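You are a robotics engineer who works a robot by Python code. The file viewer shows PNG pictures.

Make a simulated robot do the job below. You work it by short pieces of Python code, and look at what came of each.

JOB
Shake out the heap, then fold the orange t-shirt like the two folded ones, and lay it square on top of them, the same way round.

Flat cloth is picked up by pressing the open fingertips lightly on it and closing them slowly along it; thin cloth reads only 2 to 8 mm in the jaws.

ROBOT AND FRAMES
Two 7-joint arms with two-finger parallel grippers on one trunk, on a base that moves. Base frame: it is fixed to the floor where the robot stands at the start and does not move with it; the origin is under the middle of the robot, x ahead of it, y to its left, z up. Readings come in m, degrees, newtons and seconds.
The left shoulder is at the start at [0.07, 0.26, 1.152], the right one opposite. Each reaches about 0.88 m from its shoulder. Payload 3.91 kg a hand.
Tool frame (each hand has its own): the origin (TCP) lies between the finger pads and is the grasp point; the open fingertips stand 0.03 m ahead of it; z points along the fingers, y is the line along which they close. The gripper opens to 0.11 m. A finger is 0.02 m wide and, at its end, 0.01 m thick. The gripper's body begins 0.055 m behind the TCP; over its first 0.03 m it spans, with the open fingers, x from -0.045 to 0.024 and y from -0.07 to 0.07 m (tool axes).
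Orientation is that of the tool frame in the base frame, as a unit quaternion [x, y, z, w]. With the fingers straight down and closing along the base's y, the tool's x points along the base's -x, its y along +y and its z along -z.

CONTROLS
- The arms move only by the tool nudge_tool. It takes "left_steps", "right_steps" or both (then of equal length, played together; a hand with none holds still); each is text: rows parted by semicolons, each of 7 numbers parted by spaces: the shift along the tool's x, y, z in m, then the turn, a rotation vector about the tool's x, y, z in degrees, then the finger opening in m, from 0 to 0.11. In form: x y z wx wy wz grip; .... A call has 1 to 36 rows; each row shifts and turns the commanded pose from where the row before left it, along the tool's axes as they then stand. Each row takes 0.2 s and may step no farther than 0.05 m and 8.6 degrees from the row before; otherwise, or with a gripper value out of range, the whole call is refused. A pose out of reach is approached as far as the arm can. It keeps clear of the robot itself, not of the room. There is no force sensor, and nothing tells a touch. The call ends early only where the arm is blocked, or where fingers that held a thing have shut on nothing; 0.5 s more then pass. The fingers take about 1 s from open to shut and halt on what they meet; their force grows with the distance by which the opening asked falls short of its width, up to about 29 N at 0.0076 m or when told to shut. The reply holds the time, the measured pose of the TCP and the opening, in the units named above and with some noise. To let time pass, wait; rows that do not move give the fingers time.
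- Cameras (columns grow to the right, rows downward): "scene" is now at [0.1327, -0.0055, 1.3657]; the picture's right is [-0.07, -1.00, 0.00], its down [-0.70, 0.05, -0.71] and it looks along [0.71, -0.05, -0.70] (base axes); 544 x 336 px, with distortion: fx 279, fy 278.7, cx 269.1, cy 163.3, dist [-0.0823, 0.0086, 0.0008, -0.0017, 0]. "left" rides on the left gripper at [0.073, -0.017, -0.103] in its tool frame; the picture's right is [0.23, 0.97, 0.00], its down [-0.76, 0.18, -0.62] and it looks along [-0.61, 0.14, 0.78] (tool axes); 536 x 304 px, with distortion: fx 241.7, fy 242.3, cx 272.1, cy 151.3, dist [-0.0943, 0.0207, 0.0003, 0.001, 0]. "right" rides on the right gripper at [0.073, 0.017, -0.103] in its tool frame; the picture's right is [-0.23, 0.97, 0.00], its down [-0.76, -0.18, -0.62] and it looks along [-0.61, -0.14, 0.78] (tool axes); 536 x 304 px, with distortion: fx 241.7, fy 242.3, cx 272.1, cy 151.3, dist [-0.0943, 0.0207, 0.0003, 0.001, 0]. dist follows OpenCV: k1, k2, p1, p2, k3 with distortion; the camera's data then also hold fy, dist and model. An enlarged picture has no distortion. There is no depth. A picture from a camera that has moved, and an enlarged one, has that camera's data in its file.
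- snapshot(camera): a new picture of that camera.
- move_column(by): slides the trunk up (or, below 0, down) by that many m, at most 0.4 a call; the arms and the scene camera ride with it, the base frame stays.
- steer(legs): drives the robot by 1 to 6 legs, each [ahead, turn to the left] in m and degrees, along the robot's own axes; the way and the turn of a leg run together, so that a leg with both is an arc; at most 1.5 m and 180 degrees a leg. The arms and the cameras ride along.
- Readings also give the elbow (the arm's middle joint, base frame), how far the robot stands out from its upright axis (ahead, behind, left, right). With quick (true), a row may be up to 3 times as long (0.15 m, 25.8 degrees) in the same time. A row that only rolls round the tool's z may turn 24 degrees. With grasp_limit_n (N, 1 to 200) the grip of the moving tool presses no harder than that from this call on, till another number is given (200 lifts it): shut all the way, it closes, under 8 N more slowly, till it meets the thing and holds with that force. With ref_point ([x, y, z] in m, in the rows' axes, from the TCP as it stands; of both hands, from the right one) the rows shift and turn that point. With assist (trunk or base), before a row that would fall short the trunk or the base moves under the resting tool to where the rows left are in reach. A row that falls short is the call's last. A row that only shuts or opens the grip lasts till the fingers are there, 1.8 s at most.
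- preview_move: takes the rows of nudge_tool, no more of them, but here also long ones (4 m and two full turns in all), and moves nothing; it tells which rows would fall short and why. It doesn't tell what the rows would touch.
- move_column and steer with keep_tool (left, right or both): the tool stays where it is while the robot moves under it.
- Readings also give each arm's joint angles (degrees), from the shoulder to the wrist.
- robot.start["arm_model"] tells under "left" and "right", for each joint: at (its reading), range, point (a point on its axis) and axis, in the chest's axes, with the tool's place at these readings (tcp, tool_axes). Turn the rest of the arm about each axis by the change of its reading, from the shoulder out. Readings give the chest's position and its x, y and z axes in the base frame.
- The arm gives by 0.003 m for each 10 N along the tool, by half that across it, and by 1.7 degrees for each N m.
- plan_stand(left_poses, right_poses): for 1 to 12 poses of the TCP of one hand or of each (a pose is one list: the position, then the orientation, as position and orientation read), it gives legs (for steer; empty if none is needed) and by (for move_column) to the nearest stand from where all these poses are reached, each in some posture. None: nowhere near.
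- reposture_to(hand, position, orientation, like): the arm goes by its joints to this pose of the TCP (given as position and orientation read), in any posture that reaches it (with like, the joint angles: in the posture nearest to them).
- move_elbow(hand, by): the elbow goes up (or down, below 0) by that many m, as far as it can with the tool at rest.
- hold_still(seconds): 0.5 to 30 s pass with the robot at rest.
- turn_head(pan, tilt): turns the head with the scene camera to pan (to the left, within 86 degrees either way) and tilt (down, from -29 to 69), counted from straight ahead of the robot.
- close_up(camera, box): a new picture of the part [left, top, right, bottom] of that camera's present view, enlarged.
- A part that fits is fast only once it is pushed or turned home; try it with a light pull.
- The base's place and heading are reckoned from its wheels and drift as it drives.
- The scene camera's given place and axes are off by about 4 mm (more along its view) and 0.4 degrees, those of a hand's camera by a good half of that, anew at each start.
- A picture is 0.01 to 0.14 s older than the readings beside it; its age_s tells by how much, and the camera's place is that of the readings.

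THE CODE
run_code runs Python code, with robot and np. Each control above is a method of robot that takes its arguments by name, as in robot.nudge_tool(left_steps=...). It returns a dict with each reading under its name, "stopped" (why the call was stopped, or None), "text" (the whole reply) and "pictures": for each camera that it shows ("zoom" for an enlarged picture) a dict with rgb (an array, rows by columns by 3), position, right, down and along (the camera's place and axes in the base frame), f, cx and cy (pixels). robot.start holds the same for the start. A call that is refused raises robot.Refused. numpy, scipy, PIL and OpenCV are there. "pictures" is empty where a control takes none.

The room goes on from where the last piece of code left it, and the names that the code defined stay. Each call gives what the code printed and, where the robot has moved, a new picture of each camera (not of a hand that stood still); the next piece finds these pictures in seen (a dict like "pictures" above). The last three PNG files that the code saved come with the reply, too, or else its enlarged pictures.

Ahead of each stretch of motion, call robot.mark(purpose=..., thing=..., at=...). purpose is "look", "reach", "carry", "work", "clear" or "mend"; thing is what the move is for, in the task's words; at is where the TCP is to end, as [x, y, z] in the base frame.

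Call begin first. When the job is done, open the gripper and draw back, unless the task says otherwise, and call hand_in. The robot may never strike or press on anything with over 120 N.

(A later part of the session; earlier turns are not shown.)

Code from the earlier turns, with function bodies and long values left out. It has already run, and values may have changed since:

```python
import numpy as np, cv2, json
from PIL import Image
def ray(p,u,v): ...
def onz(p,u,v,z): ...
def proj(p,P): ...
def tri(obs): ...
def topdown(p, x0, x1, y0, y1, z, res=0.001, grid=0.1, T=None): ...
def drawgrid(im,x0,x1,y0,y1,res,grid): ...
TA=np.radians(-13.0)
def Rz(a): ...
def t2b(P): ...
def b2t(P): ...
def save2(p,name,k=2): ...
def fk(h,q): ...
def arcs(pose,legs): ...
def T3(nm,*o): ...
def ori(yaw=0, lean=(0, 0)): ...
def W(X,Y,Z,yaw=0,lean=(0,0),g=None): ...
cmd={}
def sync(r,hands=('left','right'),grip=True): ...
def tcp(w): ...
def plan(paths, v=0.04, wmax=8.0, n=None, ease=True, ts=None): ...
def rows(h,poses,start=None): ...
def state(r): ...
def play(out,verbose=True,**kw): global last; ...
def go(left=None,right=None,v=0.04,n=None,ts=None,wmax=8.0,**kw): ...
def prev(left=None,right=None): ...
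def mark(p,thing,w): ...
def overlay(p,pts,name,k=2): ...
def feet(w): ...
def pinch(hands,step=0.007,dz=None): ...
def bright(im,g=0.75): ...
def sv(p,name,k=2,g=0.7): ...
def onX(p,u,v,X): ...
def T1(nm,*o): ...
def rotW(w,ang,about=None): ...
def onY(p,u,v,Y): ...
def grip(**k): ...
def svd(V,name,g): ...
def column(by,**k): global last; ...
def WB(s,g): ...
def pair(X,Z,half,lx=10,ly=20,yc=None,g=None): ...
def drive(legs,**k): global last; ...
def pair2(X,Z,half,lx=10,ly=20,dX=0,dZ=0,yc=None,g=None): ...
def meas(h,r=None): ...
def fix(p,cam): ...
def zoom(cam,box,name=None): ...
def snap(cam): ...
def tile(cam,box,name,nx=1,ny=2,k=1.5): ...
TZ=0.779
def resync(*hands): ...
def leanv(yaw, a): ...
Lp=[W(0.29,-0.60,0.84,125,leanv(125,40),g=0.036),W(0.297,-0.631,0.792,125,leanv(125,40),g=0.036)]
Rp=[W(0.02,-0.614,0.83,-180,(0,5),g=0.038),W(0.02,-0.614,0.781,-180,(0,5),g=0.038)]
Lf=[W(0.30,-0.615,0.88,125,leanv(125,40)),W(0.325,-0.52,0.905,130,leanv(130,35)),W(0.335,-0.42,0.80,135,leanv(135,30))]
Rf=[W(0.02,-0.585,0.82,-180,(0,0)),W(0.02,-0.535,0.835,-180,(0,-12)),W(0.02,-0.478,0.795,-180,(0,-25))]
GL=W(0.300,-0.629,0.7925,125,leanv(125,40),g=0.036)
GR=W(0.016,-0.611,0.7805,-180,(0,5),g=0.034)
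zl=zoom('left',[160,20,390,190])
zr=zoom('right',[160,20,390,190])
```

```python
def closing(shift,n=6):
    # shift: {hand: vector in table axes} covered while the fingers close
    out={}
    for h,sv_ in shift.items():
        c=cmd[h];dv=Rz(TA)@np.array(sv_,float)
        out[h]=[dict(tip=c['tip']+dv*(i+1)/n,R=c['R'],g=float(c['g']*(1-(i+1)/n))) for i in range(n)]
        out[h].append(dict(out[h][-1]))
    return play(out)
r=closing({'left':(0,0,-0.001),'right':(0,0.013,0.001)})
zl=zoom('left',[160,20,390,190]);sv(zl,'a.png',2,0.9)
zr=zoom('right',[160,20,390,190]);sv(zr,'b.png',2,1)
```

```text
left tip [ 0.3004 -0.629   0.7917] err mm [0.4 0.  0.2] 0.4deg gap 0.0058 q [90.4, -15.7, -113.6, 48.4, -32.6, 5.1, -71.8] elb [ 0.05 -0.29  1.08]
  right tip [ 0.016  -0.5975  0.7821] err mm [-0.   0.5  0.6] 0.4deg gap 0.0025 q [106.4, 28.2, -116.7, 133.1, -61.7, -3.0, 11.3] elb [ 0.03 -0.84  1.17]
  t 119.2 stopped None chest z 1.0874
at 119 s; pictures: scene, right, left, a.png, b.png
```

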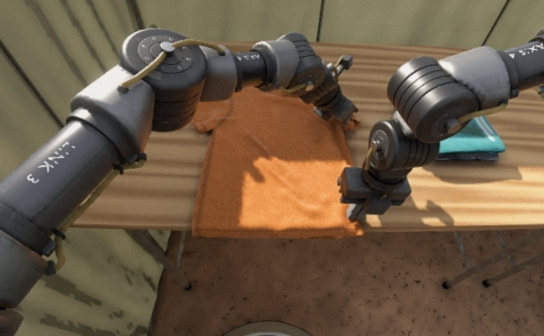

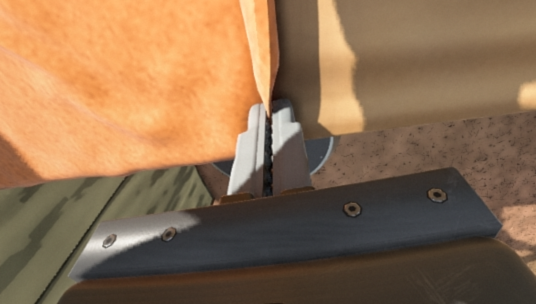

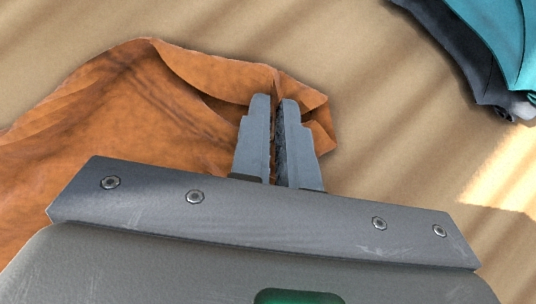

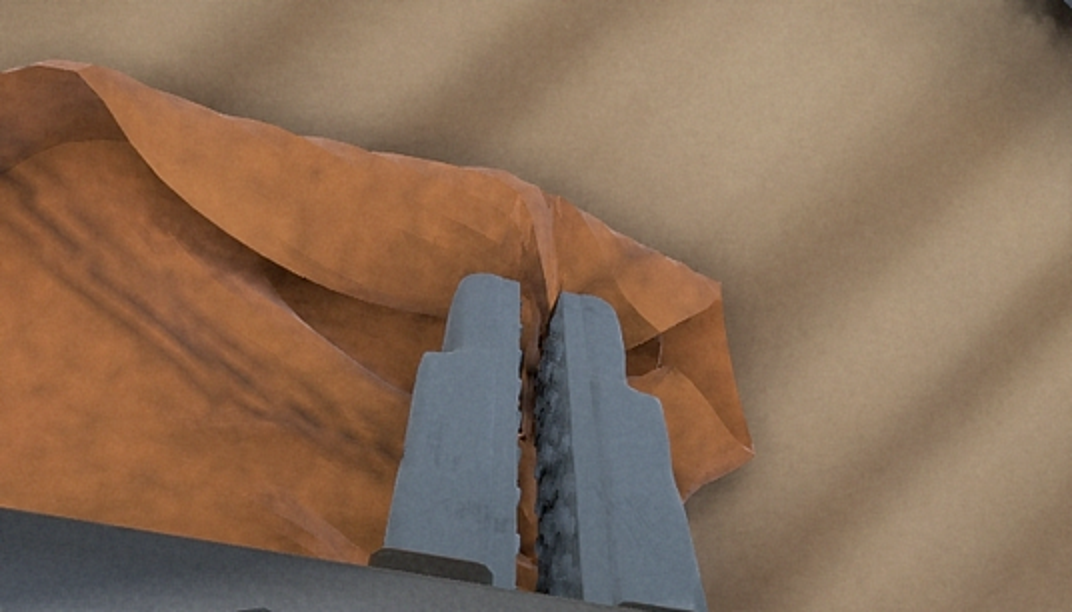

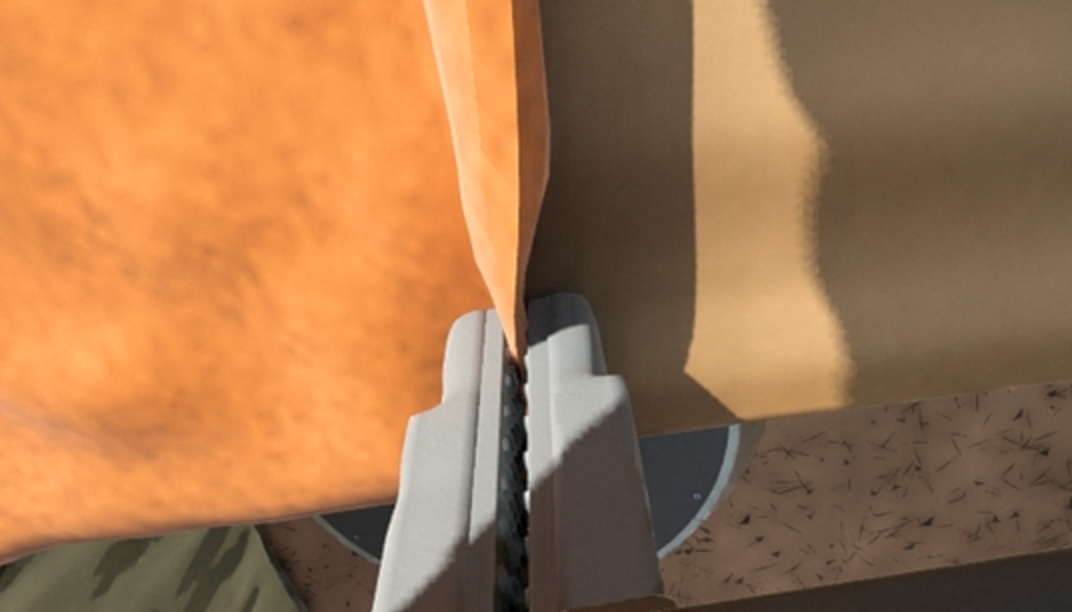

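```python
Lf=[W(0.315,-0.635,0.83,125,leanv(125,40)),W(0.333,-0.60,0.872,128,leanv(128,38)),W(0.34,-0.545,0.885,132,leanv(132,36))]
Rf=[W(0.016,-0.591,0.803,-180,(0,3)),W(0.016,-0.568,0.825,-180,(0,-3)),W(0.016,-0.538,0.833,-180,(0,-10))]
mark('work','the orange t-shirt (fold the right side in)',W(0.34,-0.44,0.805,135,leanv(135,30)))
r=go(left=Lf,right=Rf,v=0.022)
zz=zoom('scene',[240,50,400,190]);sv(zz,'a.png',2,0.75)
```

```text
left tip [ 0.3402 -0.5452  0.885 ] err mm [ 0.2 -0.2 -0. ] 0.4deg gap 0.0054 q [101.1, -8.1, -109.9, 52.2, -43.6, 11.0, -67.8] elb [ 0.06 -0.24  1.15]
  right tip [ 0.0158 -0.5382  0.8329] err mm [-0.2 -0.2 -0.1] 0.4deg gap 0.0024 q [114.6, 6.6, -112.8, 125.6, -69.1, 13.1, 25.2] elb [ 0.05 -0.7   1.24]
  t 121.4 stopped None chest z 1.0876
at 122 s; pictures: scene, right, left, a.png
```

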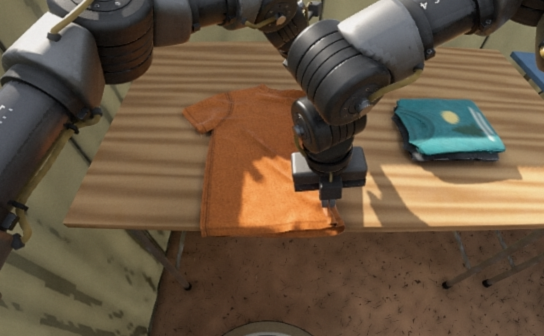

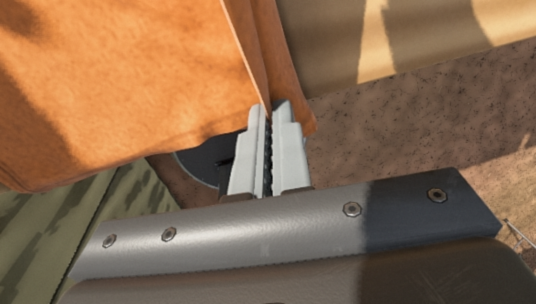

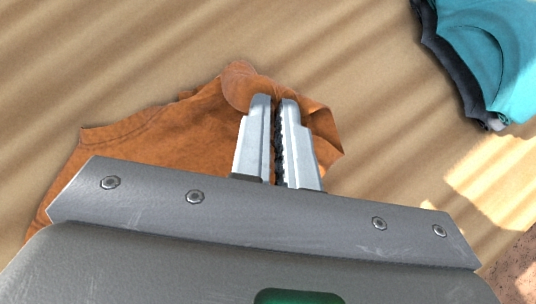

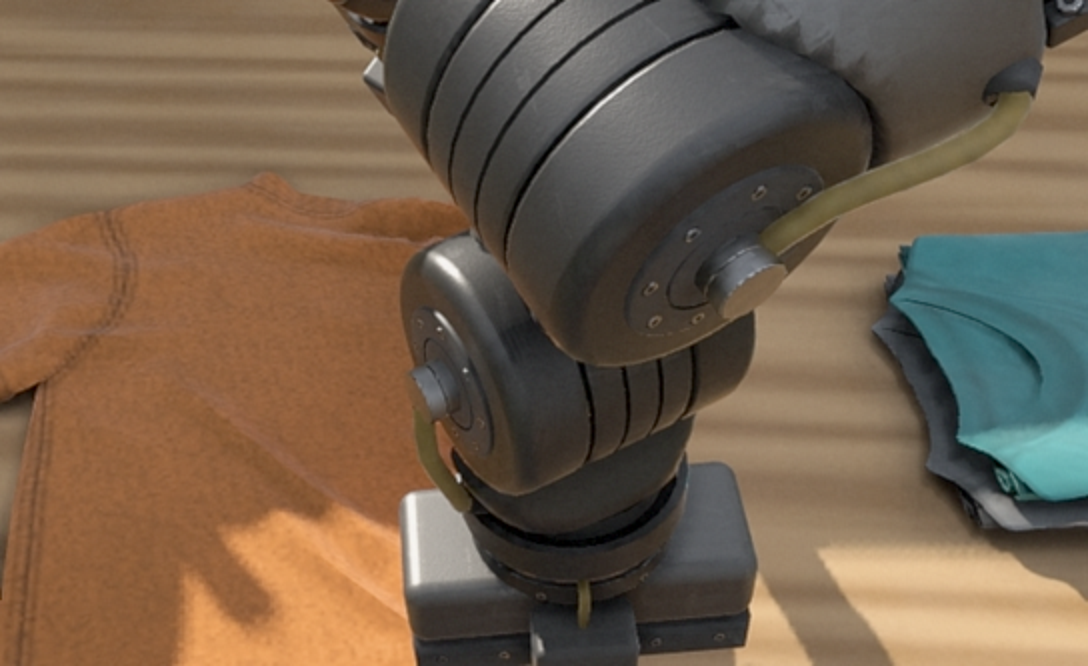

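```python
Vs=tile('scene',[160,65,385,250],None,2,3,1.0)
Image.fromarray(bright(topdown(Vs,-0.12,0.55,-0.75,-0.05,TZ+0.005,0.0008,grid=0.05,T=t2b))).save('a.png')
Vl=tile('left',[20,30,370,230],None,3,2,1.0);svd(Vl,'b.png',0.8)
zr=zoom('right',[130,0,360,190]);sv(zr,'c.png',2,1)
```

```text
at 122 s; pictures: a.png, b.png, c.png
```

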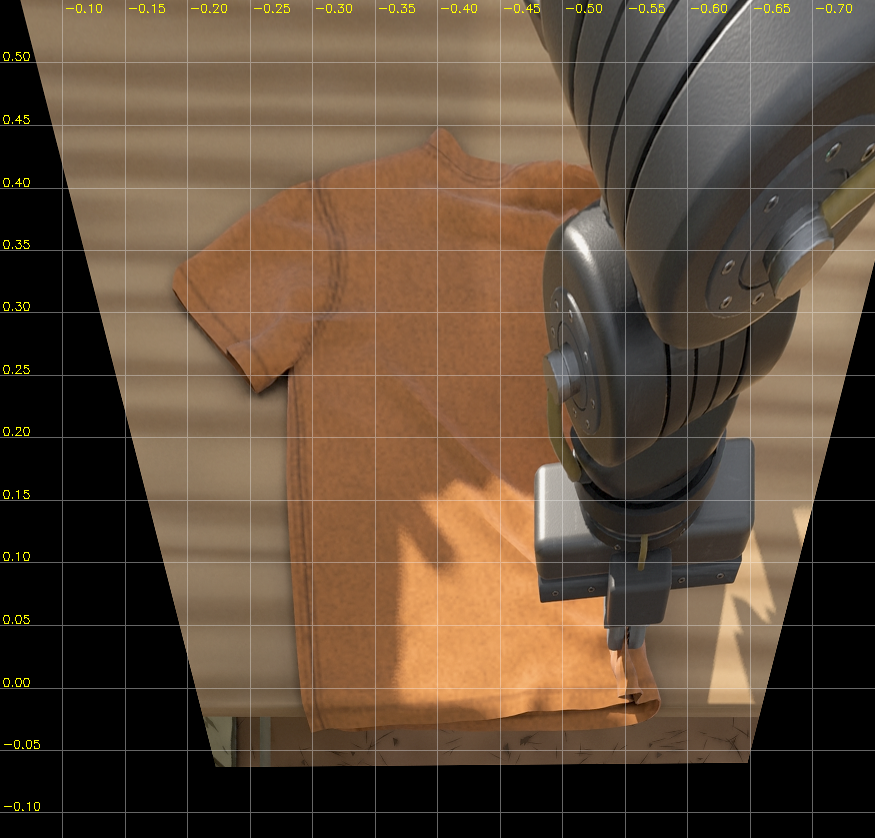

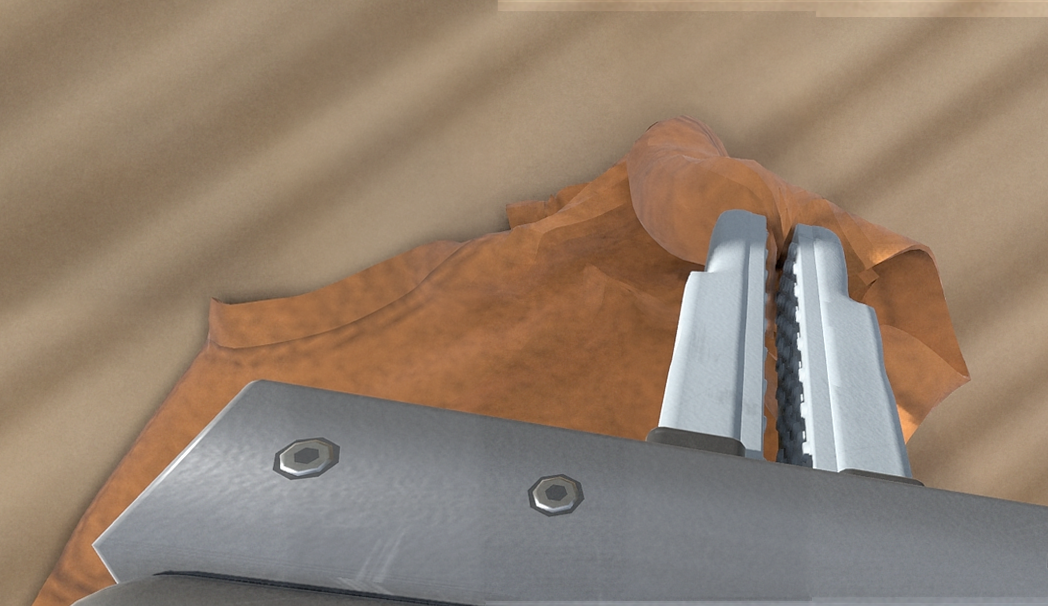

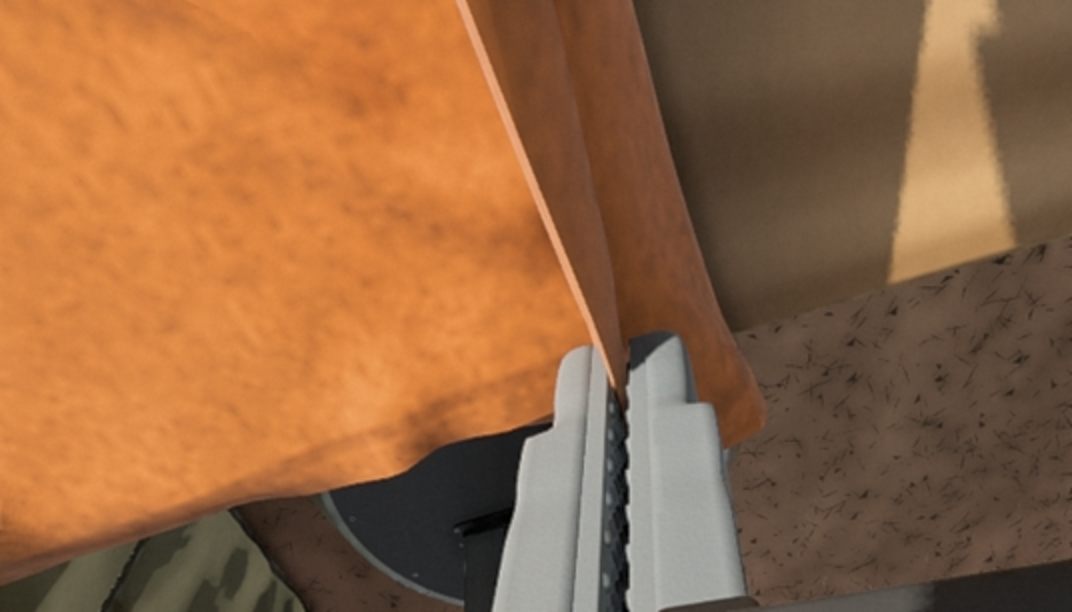

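```python
print('neckL',b2t(onz(Vl,213,298,0.786)),'neckR',b2t(onz(Vl,508,205,0.785)))
Lf=[W(0.34,-0.485,0.866,134,leanv(134,33)),W(0.34,-0.448,0.828,135,leanv(135,30)),W(0.34,-0.44,0.806,135,leanv(135,30))]
Rf=[W(0.016,-0.517,0.822,-180,(0,-18)),W(0.016,-0.502,0.806,-180,(0,-25)),W(0.016,-0.497,0.796,-180,(0,-28))]
mark('work','the orange t-shirt (fold the right side in)',Lf[-1])
r=go(left=Lf,right=Rf,v=0.022)
def tops(cams=('scene','left','right'),z=TZ+0.008,x=(-0.08,0.5),y=(-0.68,-0.16),res=0.001,name='a.png'):
    ims=[]
    for c in cams:
        V=tile(c,[150,55,400,255] if c=='scene' else [10,0,530,235],None,2,2,1.0)
        ims.append(bright(topdown(V,x[0],x[1],y[0],y[1],z,res,grid=0.05,T=t2b),0.85))
    Image.fromarray(np.hstack(ims)).save(name)
tops()
```

```text
neckL [ 0.4444 -0.4017  0.786 ] neckR [ 0.4123 -0.4983  0.785 ]
  left tip [ 0.341  -0.44    0.8053] err mm [ 1.  -0.  -0.7] 0.5deg gap 0.0055 q [96.2, 2.8, -112.8, 60.8, -43.3, 7.5, -70.1] elb [ 0.07 -0.17  1.12]
  right tip [ 0.0157 -0.4968  0.7958] err mm [-0.3  0.2 -0.2] 0.2deg gap 0.0024 q [112.8, -16.9, -122.2, 107.6, -72.5, 23.5, 24.9] elb [ 0.03 -0.55  1.21]
  t 123.5 stopped None chest z 1.0875
at 124 s; pictures: scene, right, left, a.png
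```

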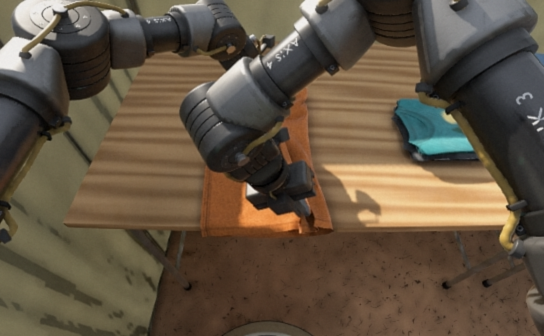

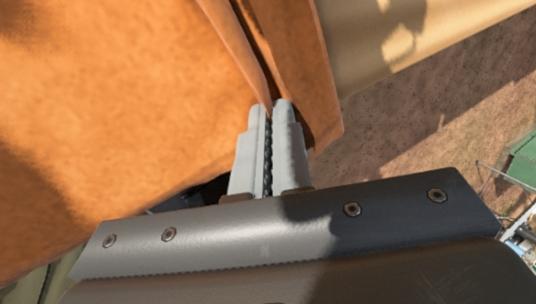

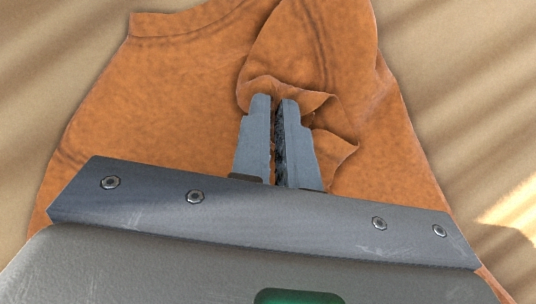

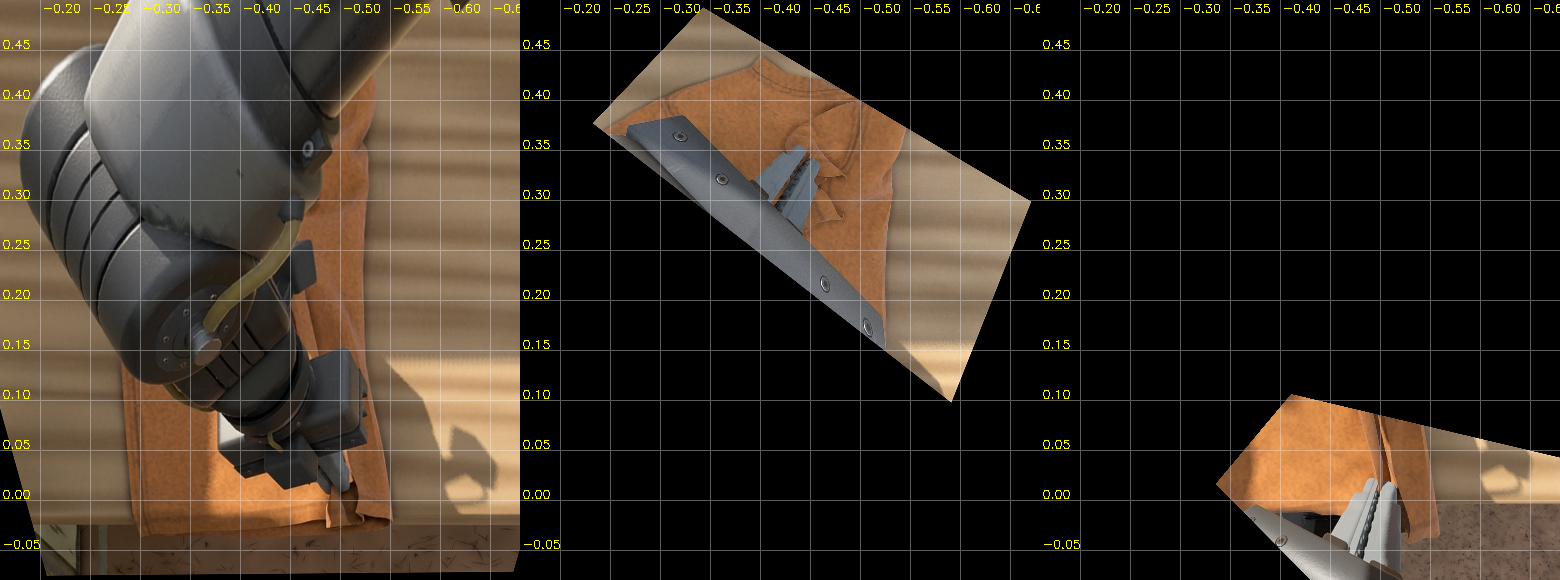

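```python
Vl=tile('left',[180,0,460,230],None,2,2,1.2);svd(Vl,'a.png',0.8)
zz=zoom('scene',[270,85,350,245]);sv(zz,'b.png',2,0.75)
```

```text
at 124 s; pictures: a.png, b.png
```

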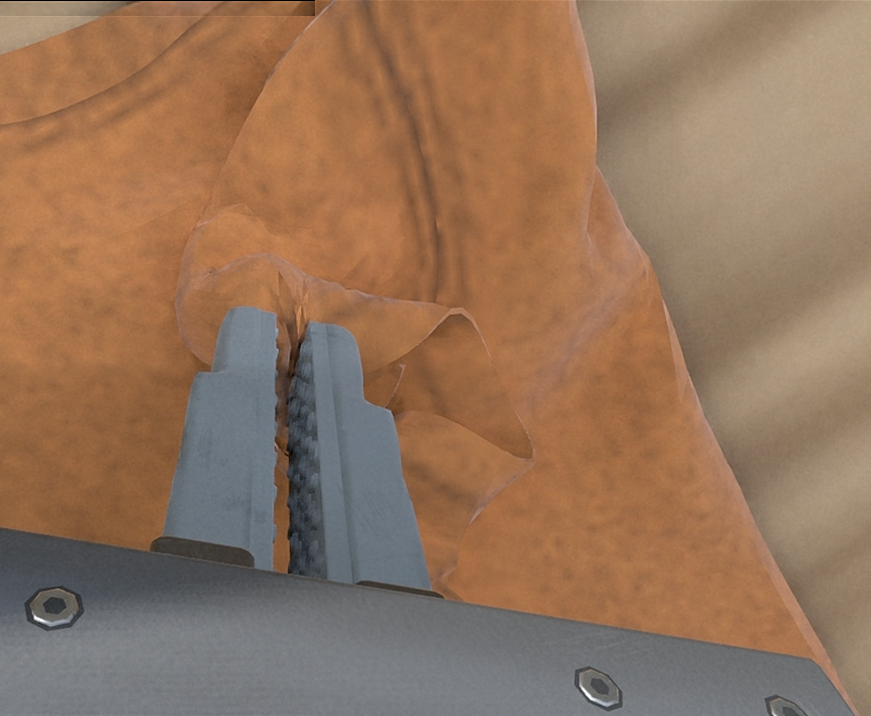

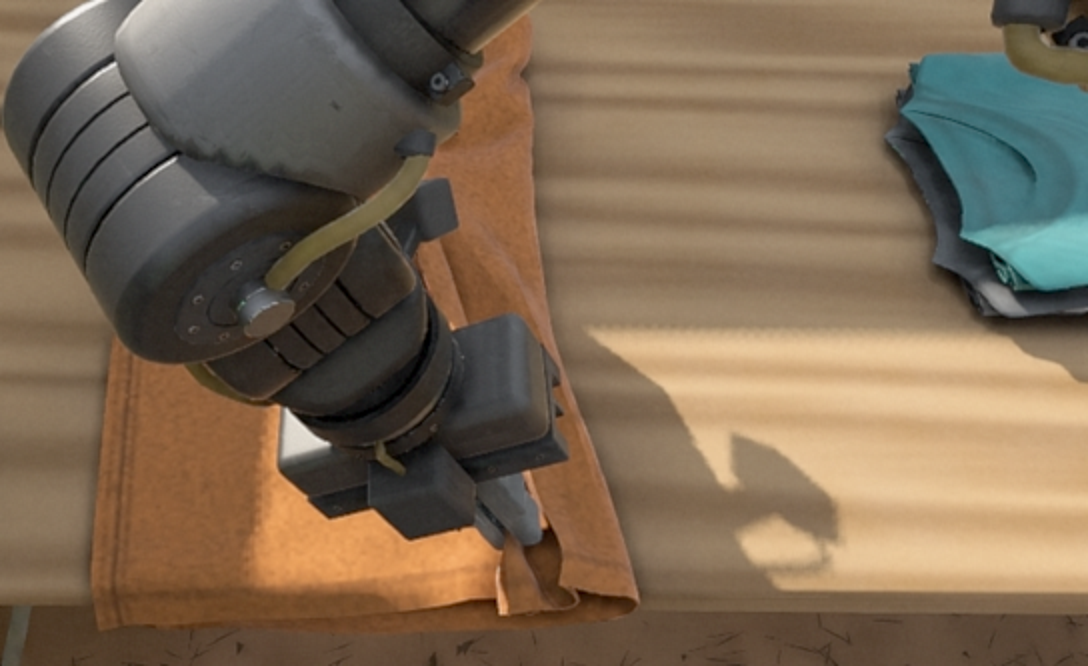

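```python
mark('mend','the orange t-shirt (straighten the right fold)',W(0.325,-0.46,0.805,135,leanv(135,30)))
r=go(left=[W(0.33,-0.47,0.835,135,leanv(135,30)),W(0.322,-0.525,0.85,135,leanv(135,30))],v=0.02)
tops(('scene','left'))
```

```text
left tip [ 0.3222 -0.5248  0.8494] err mm [ 0.2  0.2 -0.6] 0.4deg gap 0.0036 q [99.7, -8.3, -110.6, 54.1, -48.7, 9.4, -65.2] elb [ 0.06 -0.24  1.14]
  right tip [ 0.0159 -0.4966  0.7957] err mm [-0.1  0.4 -0.3] 0.4deg gap 0.0024 q [112.8, -16.9, -122.2, 107.5, -72.5, 23.6, 24.8] elb [ 0.03 -0.55  1.21]
  t 125.4 stopped None chest z 1.0875
at 125 s; pictures: scene, left, a.png
```

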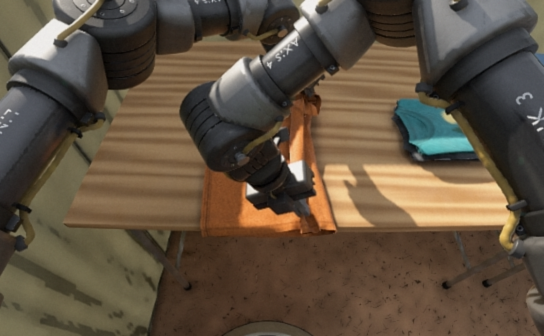

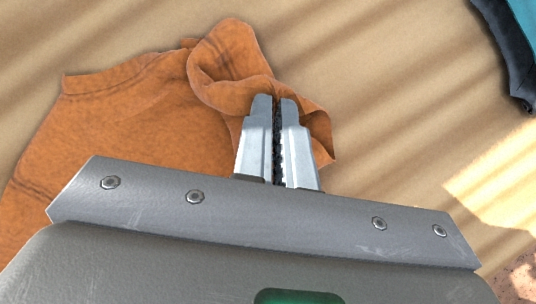

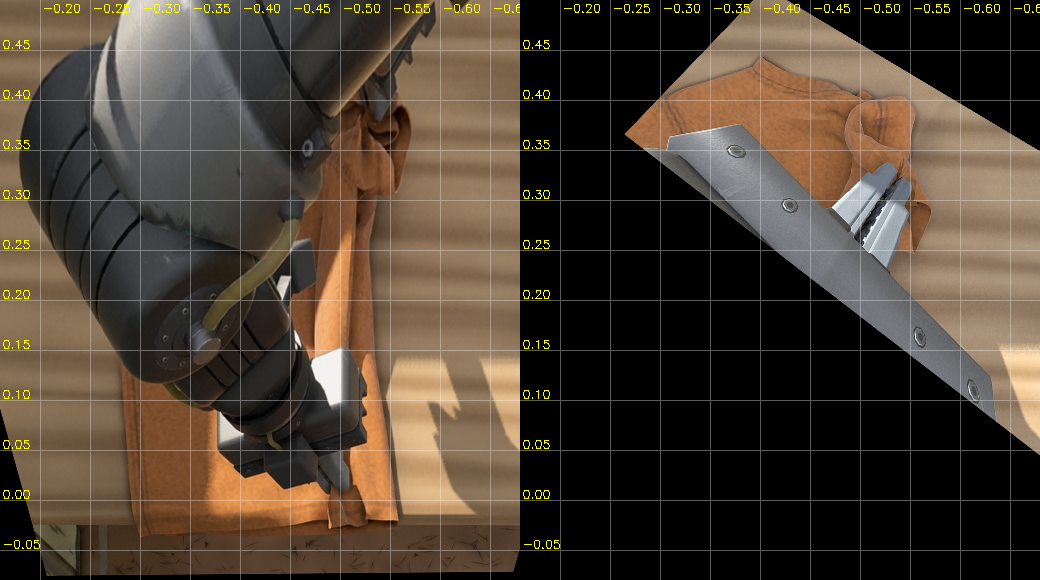

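```python
mark('mend','the orange t-shirt (straighten the right fold)',W(0.325,-0.46,0.805,135,leanv(135,30)))
r=go(left=[W(0.318,-0.585,0.868,135,leanv(135,30))],right=[W(0.014,-0.555,0.824,-180,(0,-12))],v=0.022)
r=go(left=[W(0.322,-0.52,0.868,135,leanv(135,30)),W(0.326,-0.478,0.84,135,leanv(135,30)),W(0.327,-0.462,0.808,135,leanv(135,30))],right=[W(0.014,-0.526,0.823,-180,(0,-18)),W(0.014,-0.506,0.81,-180,(0,-25)),W(0.014,-0.498,0.795,-180,(0,-28))],v=0.022)
tops(('scene','left'))
```

```text
left tip [ 0.3187 -0.5848  0.8675] err mm [ 0.7  0.2 -0.5] 0.5deg gap 0.0036 q [100.1, -19.5, -112.5, 39.1, -50.0, 16.2, -65.5] elb [ 0.04 -0.32  1.14]
  right tip [ 0.0141 -0.5546  0.8239] err mm [ 0.1  0.4 -0.1] 0.2deg gap 0.0024 q [116.5, 5.4, -118.1, 126.3, -65.7, 12.9, 25.1] elb [ 0.04 -0.69  1.24]
  t 127.0 stopped None chest z 1.0875
  left tip [ 0.3278 -0.4618  0.8069] err mm [ 0.8  0.2 -1.1] 0.5deg gap 0.0036 q [96.0, 1.3, -110.9, 62.5, -45.0, 4.9, -68.4] elb [ 0.07 -0.18  1.12]
  right tip [ 0.0143 -0.4973  0.7952] err mm [0.3 0.7 0.2] 0.4deg gap 0.0024 q [112.9, -16.8, -122.3, 108.0, -72.2, 23.5, 25.3] elb [ 0.03 -0.55  1.21]
  t 129.0 stopped None chest z 1.0873
at 129 s; pictures: scene, left, a.png
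```

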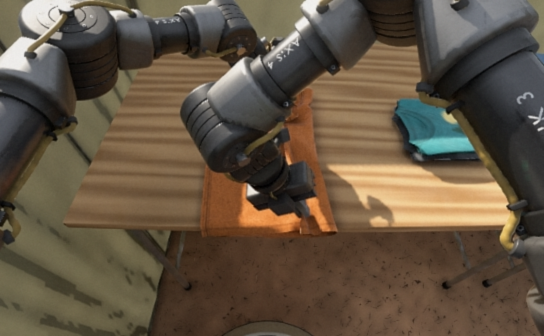

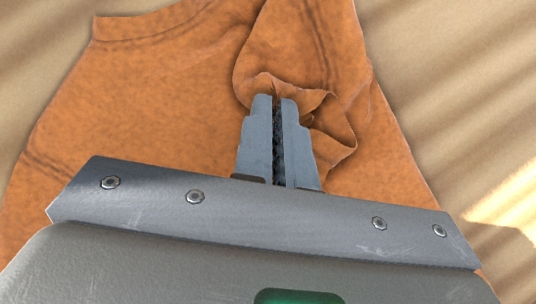

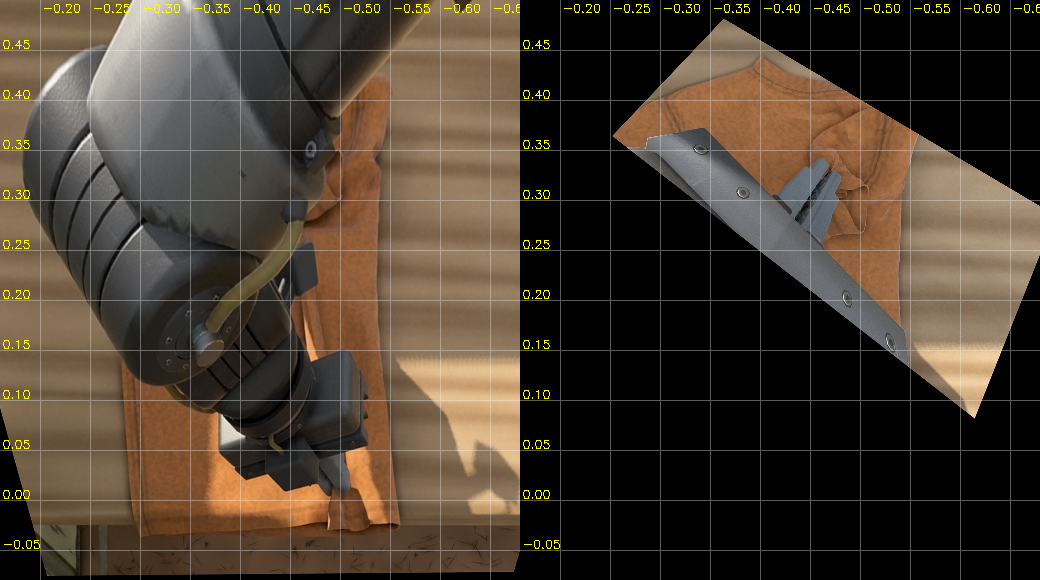

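```python
mark('clear','the orange t-shirt',W(0.014,-0.475,0.84,-180,(0,-20)))
r=go(left=[W(0.327,-0.460,0.812,135,leanv(135,30),g=0.03)],right=[W(0.014,-0.495,0.80,-180,(0,-28),g=0.026)],n=3)
r=go(left=[W(0.32,-0.44,0.86,135,leanv(135,28),g=0.034)],right=[W(0.014,-0.478,0.84,-180,(0,-20),g=0.03)],v=0.025)
tops(('scene','left','right'))
```

```text
left tip [ 0.328  -0.4602  0.8114] err mm [ 1.  -0.2 -0.6] 0.5deg gap 0.0298 q [96.4, 1.5, -110.7, 62.7, -45.3, 5.1, -68.4] elb [ 0.07 -0.18  1.12]
  right tip [ 0.0143 -0.4948  0.8   ] err mm [0.3 0.2 0. ] 0.2deg gap 0.0262 q [113.5, -17.3, -121.9, 107.5, -72.6, 24.5, 24.9] elb [ 0.03 -0.55  1.21]
  t 130.1 stopped None chest z 1.0873
  left tip [ 0.3205 -0.44    0.8592] err mm [ 0.5  0.  -0.8] 0.4deg gap 0.0337 q [102.6, 3.7, -110.8, 66.7, -49.4, 9.1, -65.8] elb [ 0.07 -0.17  1.16]
  right tip [ 0.0131 -0.4782  0.8396] err mm [-0.9 -0.2 -0.4] 0.2deg gap 0.0301 q [118.0, -11.3, -115.2, 111.8, -70.6, 24.8, 26.0] elb [ 0.02 -0.58  1.25]
  t 131.8 stopped None chest z 1.0877
at 132 s; pictures: scene, right, left, a.png
```

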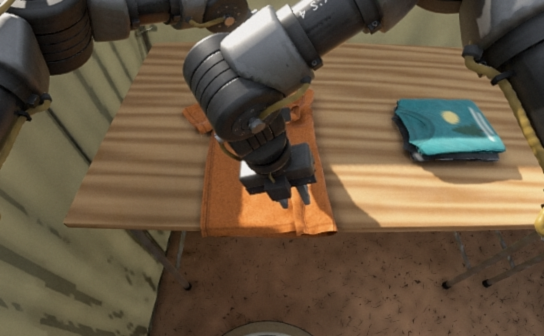

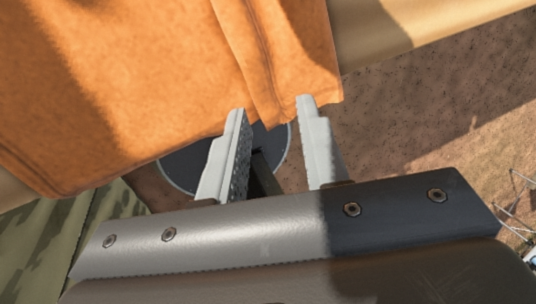

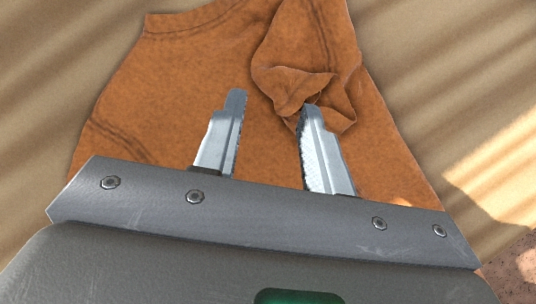

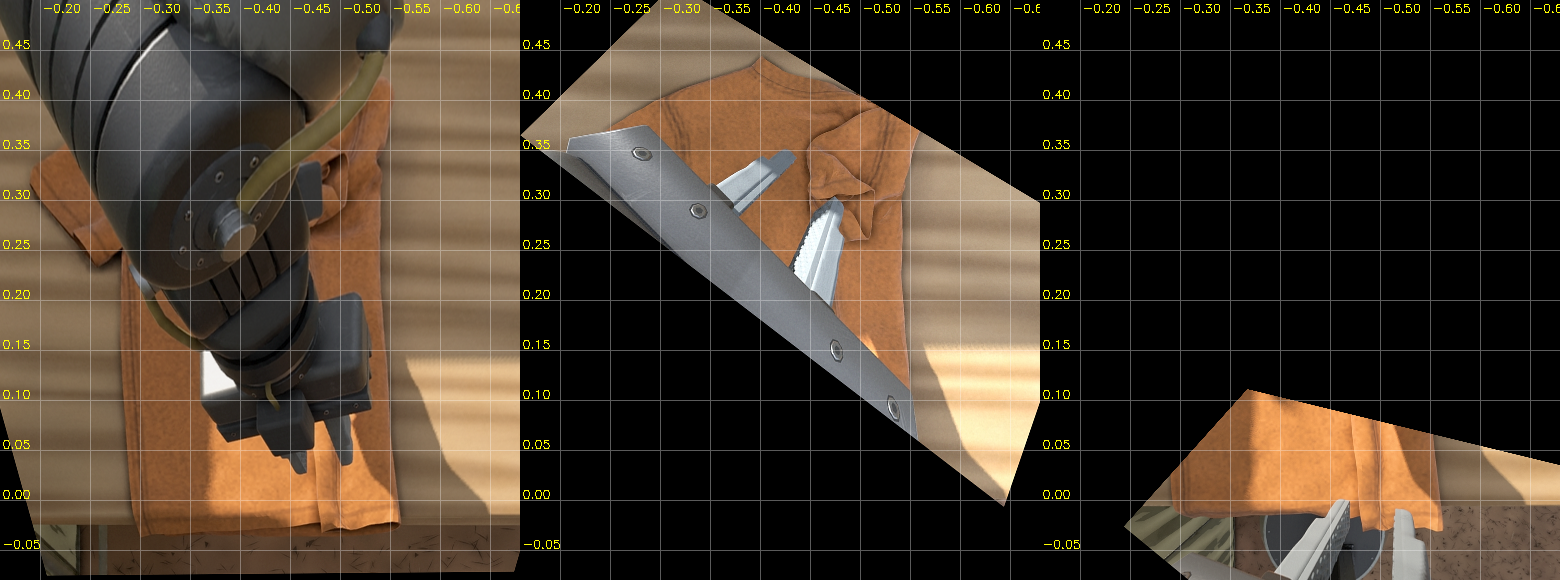

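```python
Vl2=tile('left',[225,0,385,160],None,2,2,1.1);svd(Vl2,'a.png',0.75)
zz=zoom('scene',[270,85,340,135]);sv(zz,'b.png',2,0.7)
```

```text
at 132 s; pictures: a.png, b.png
```

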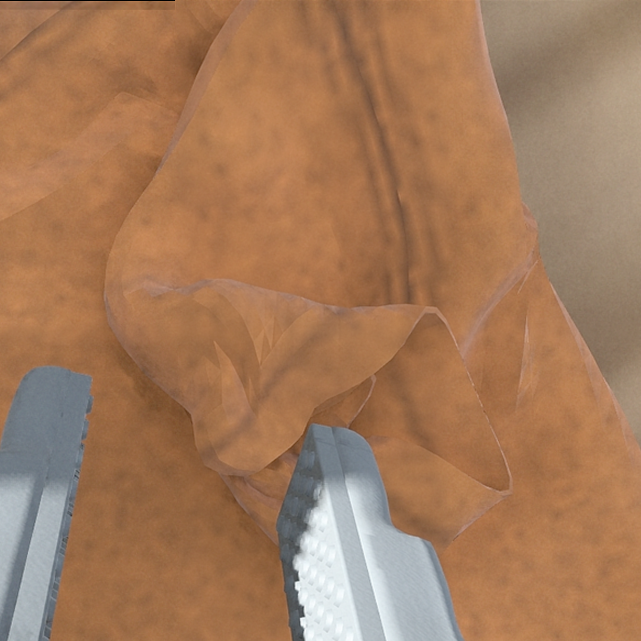

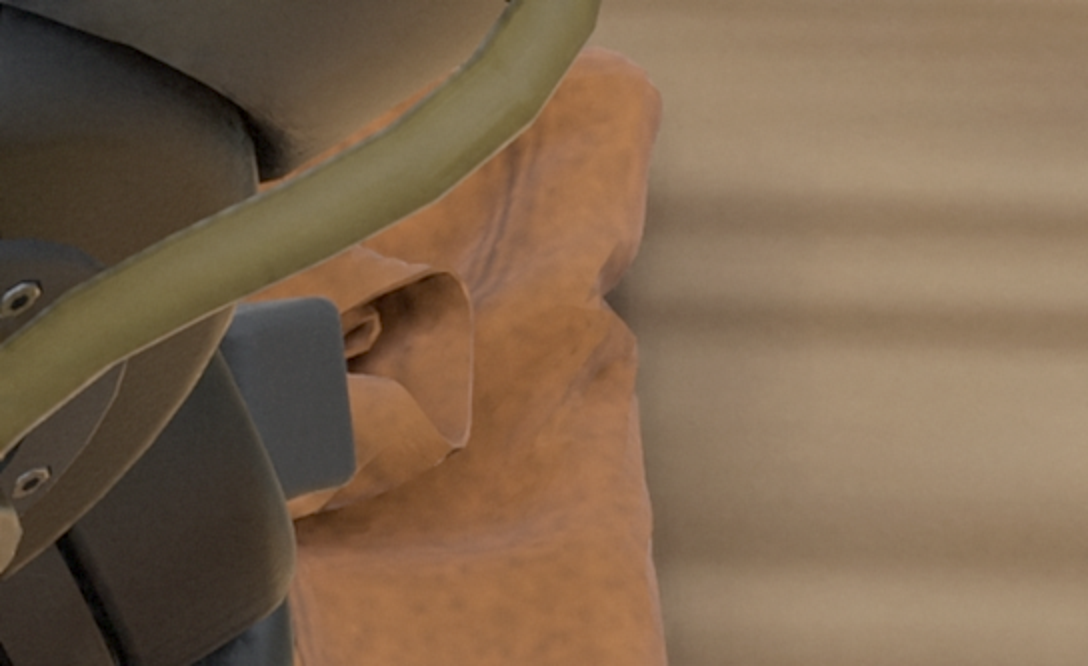

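```python
T1('c1',(Vl2,432,308),(zz,460/2,280/2))
T1('c2',(Vl2,511,491),(zz,464/2,445/2))
T1('in',(Vl2,374,378),(zz,378/2,312/2))
T1('notch',(Vl2,537,250),(zz,600/2,298/2))
for z in (0.80,0.81):
    print(z,[b2t(onz(Vl2,u,v,z)) for u,v in [(240,475),(105,290),(390,360),(440,545),(410,300)]])
```

```text
c1 [ 0.3132 -0.5028  0.8137] [0.0003, 0.0003]
c2 [ 0.2688 -0.5004  0.8104] [0.0007, 0.0007]
in [ 0.3074 -0.4862  0.8102] [0.0001, 0.0001]
notch [ 0.3106 -0.5301  0.8112] [0.0003, 0.0003]
0.8 [array([ 0.305 , -0.4514,  0.8   ]), array([ 0.355 , -0.4485,  0.8   ]), array([ 0.3074, -0.4942,  0.8   ]), array([ 0.2641, -0.4824,  0.8   ]), array([ 0.3161, -0.5049,  0.8   ])]
0.81 [array([ 0.3063, -0.4503,  0.81  ]), array([ 0.354 , -0.4476,  0.81  ]), array([ 0.3086, -0.4911,  0.81  ]), array([ 0.2674, -0.4798,  0.81  ]), array([ 0.3169, -0.5012,  0.81  ])]
at 132 s; pictures: none, as the robot has not moved
```

```python
resync('left','right')
L=[W(0.27,-0.31,0.91,160,(15,-10),g=0.034),W(0.12,-0.27,0.90,180,(5,-5)),W(0.02,-0.28,0.86,180,(0,-5))]
Rr=[W(0.07,-0.53,0.88,-180,(3,-8),g=0.028),W(0.20,-0.52,0.885,-180,(8,0)),W(0.29,-0.502,0.85,-180,(10,0))]
GC=W(0.29,-0.502,0.80,-180,(10,0),g=0.026)
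p=prev(left=L+[L[-1]],right=Rr+[GC])
if 'every row' in p['text']:
    mark('mend','the orange t-shirt (flatten the right sleeve)',GC)
    r=go(left=L,right=Rr,v=0.04)
    zr=zoom('right',[130,0,400,200]);overlay(zr,feet(GC),'a.png')
    Vs=tile('scene',[160,65,385,250],'b.png',2,3,1.0)
```

```text
every row is in reach
  left tip [ 0.0192 -0.2807  0.8599] err mm [-0.8 -0.7 -0.1] 0.3deg gap 0.0337 q [112.8, 25.6, -105.5, 132.4, -67.3, 10.1, 16.7] elb [ 0.02 -0.03  1.22]
  right tip [ 0.2904 -0.502   0.8502] err mm [0.4 0.  0.2] 0.2deg gap 0.0271 q [110.7, -0.7, -127.9, 66.5, -58.0, 24.5, -19.2] elb [ 0.06 -0.65  1.2 ]
  t 134.9 stopped None chest z 1.0882
at 135 s; pictures: scene, right, left, a.png, b.png
```

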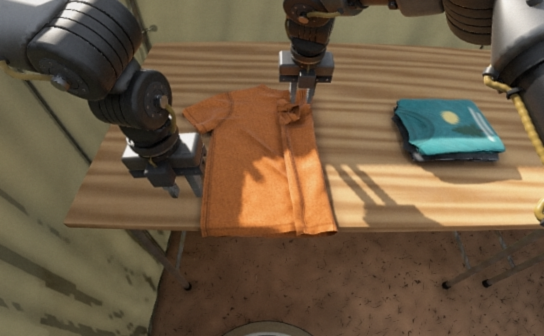

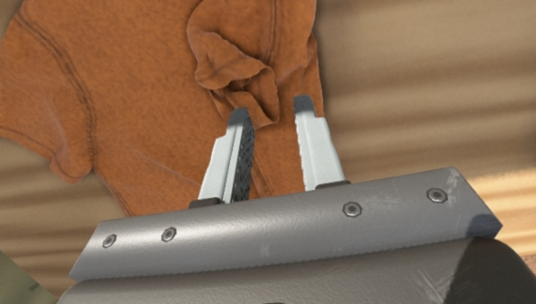

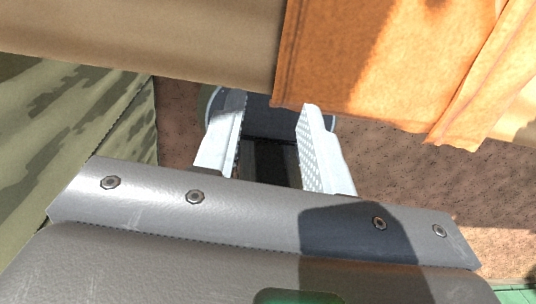

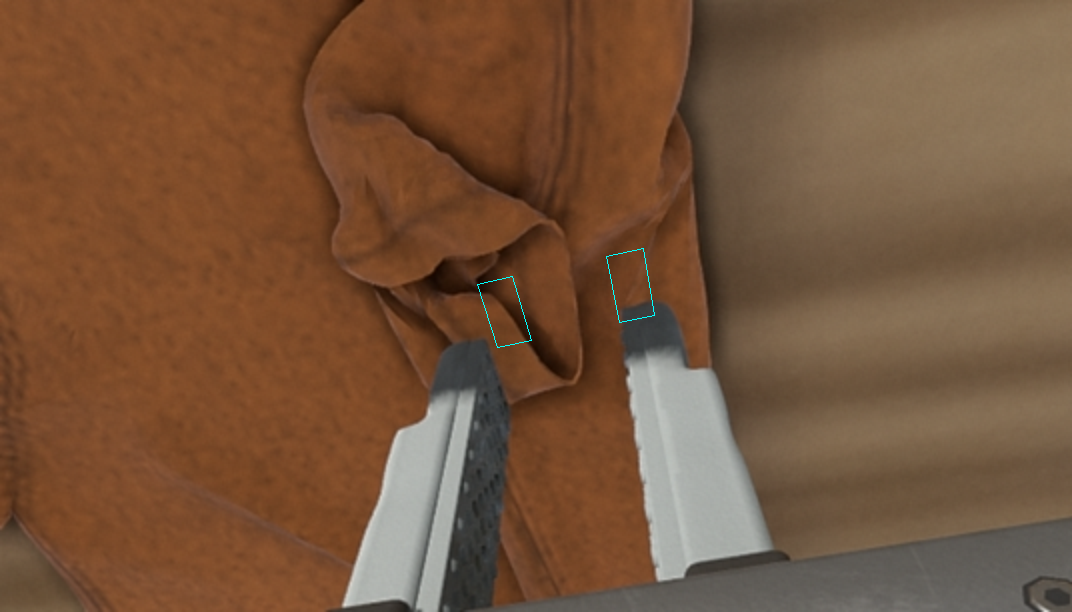

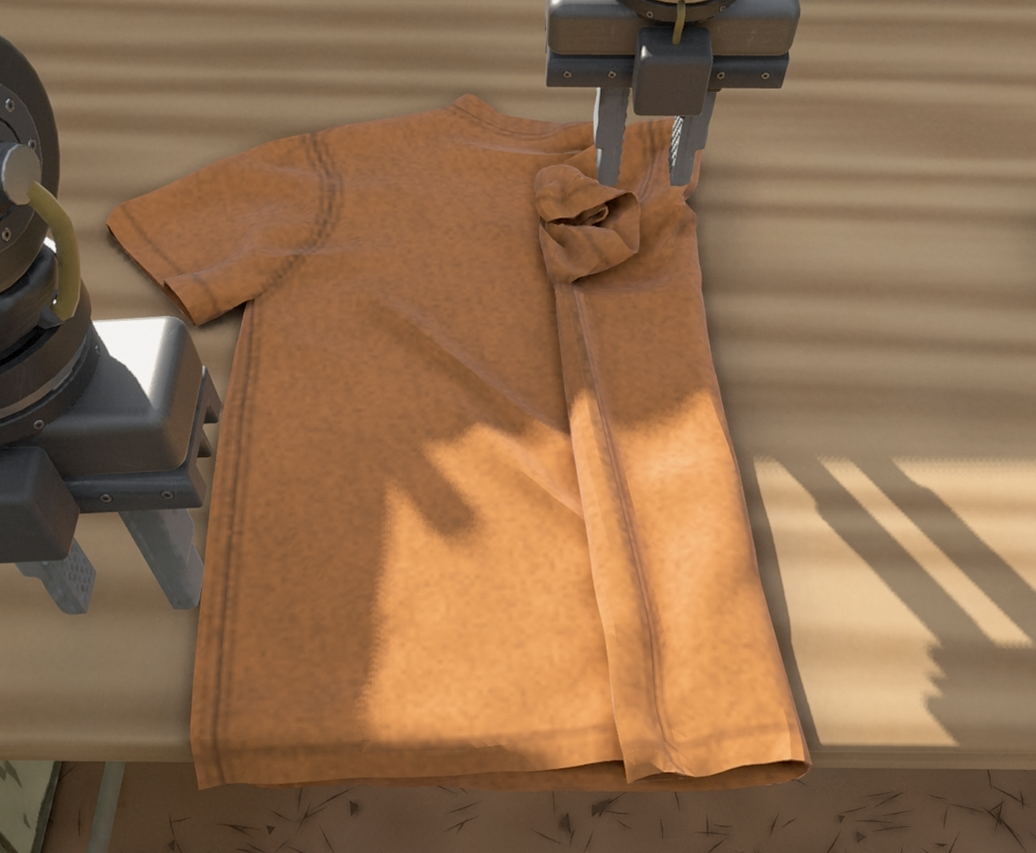

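```python
GC=W(0.291,-0.503,0.801,-180,(10,0),g=0.025)
r=go(right=[GC],n=4)
r=closing({'right':(0,0.004,0.001)},n=4)
zr=zoom('right',[130,0,400,200]);sv(zr,'a.png',1.5,0.8)
mark('mend','the orange t-shirt (flatten the right sleeve)',W(0.284,-0.435,0.80,-180,(10,-10)))
r=go(right=[W(0.291,-0.49,0.83,-180,(10,0)),W(0.288,-0.46,0.838,-180,(10,-5))],v=0.02)
zz=zoom('scene',[240,70,340,150]);sv(zz,'b.png',2,0.7)
```

```text
left tip [ 0.0193 -0.2806  0.86  ] err mm [-0.7 -0.6  0. ] 0.3deg gap 0.0337 q [112.8, 25.6, -105.5, 132.4, -67.3, 10.0, 16.6] elb [ 0.02 -0.03  1.22]
  right tip [ 0.2913 -0.5029  0.8012] err mm [0.3 0.1 0.2] 0.3deg gap 0.0241 q [104.7, -0.4, -126.3, 64.5, -58.0, 19.3, -20.8] elb [ 0.07 -0.65  1.17]
  t 136.3 stopped None chest z 1.0885
  left tip [ 0.0194 -0.2805  0.8599] err mm [-0.6 -0.5 -0.1] 0.3deg gap 0.0337 q [112.8, 25.6, -105.5, 132.4, -67.3, 10.0, 16.6] elb [ 0.02 -0.03  1.22]
  right tip [ 0.2908 -0.4989  0.8019] err mm [-0.2  0.1 -0.1] 0.3deg gap 0.0017 q [104.7, -0.9, -126.2, 64.2, -58.2, 19.5, -20.7] elb [ 0.07 -0.65  1.17]
  t 137.4 stopped None chest z 1.0885
  left tip [ 0.0195 -0.2807  0.86  ] err mm [-0.5 -0.7  0. ] 0.3deg gap 0.0337 q [112.9, 25.6, -105.5, 132.4, -67.3, 10.2, 16.7] elb [ 0.02 -0.03  1.22]
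  right tip [ 0.2886 -0.4596  0.8387] err mm [0.6 0.4 0.7] 0.4deg gap 0.0017 q [106.7, -10.5, -126.2, 54.3, -66.6, 24.4, -22.9] elb [ 0.05 -0.59  1.18]
  t 138.7 stopped None chest z 1.0876
at 139 s; pictures: scene, right, a.png, b.png
```

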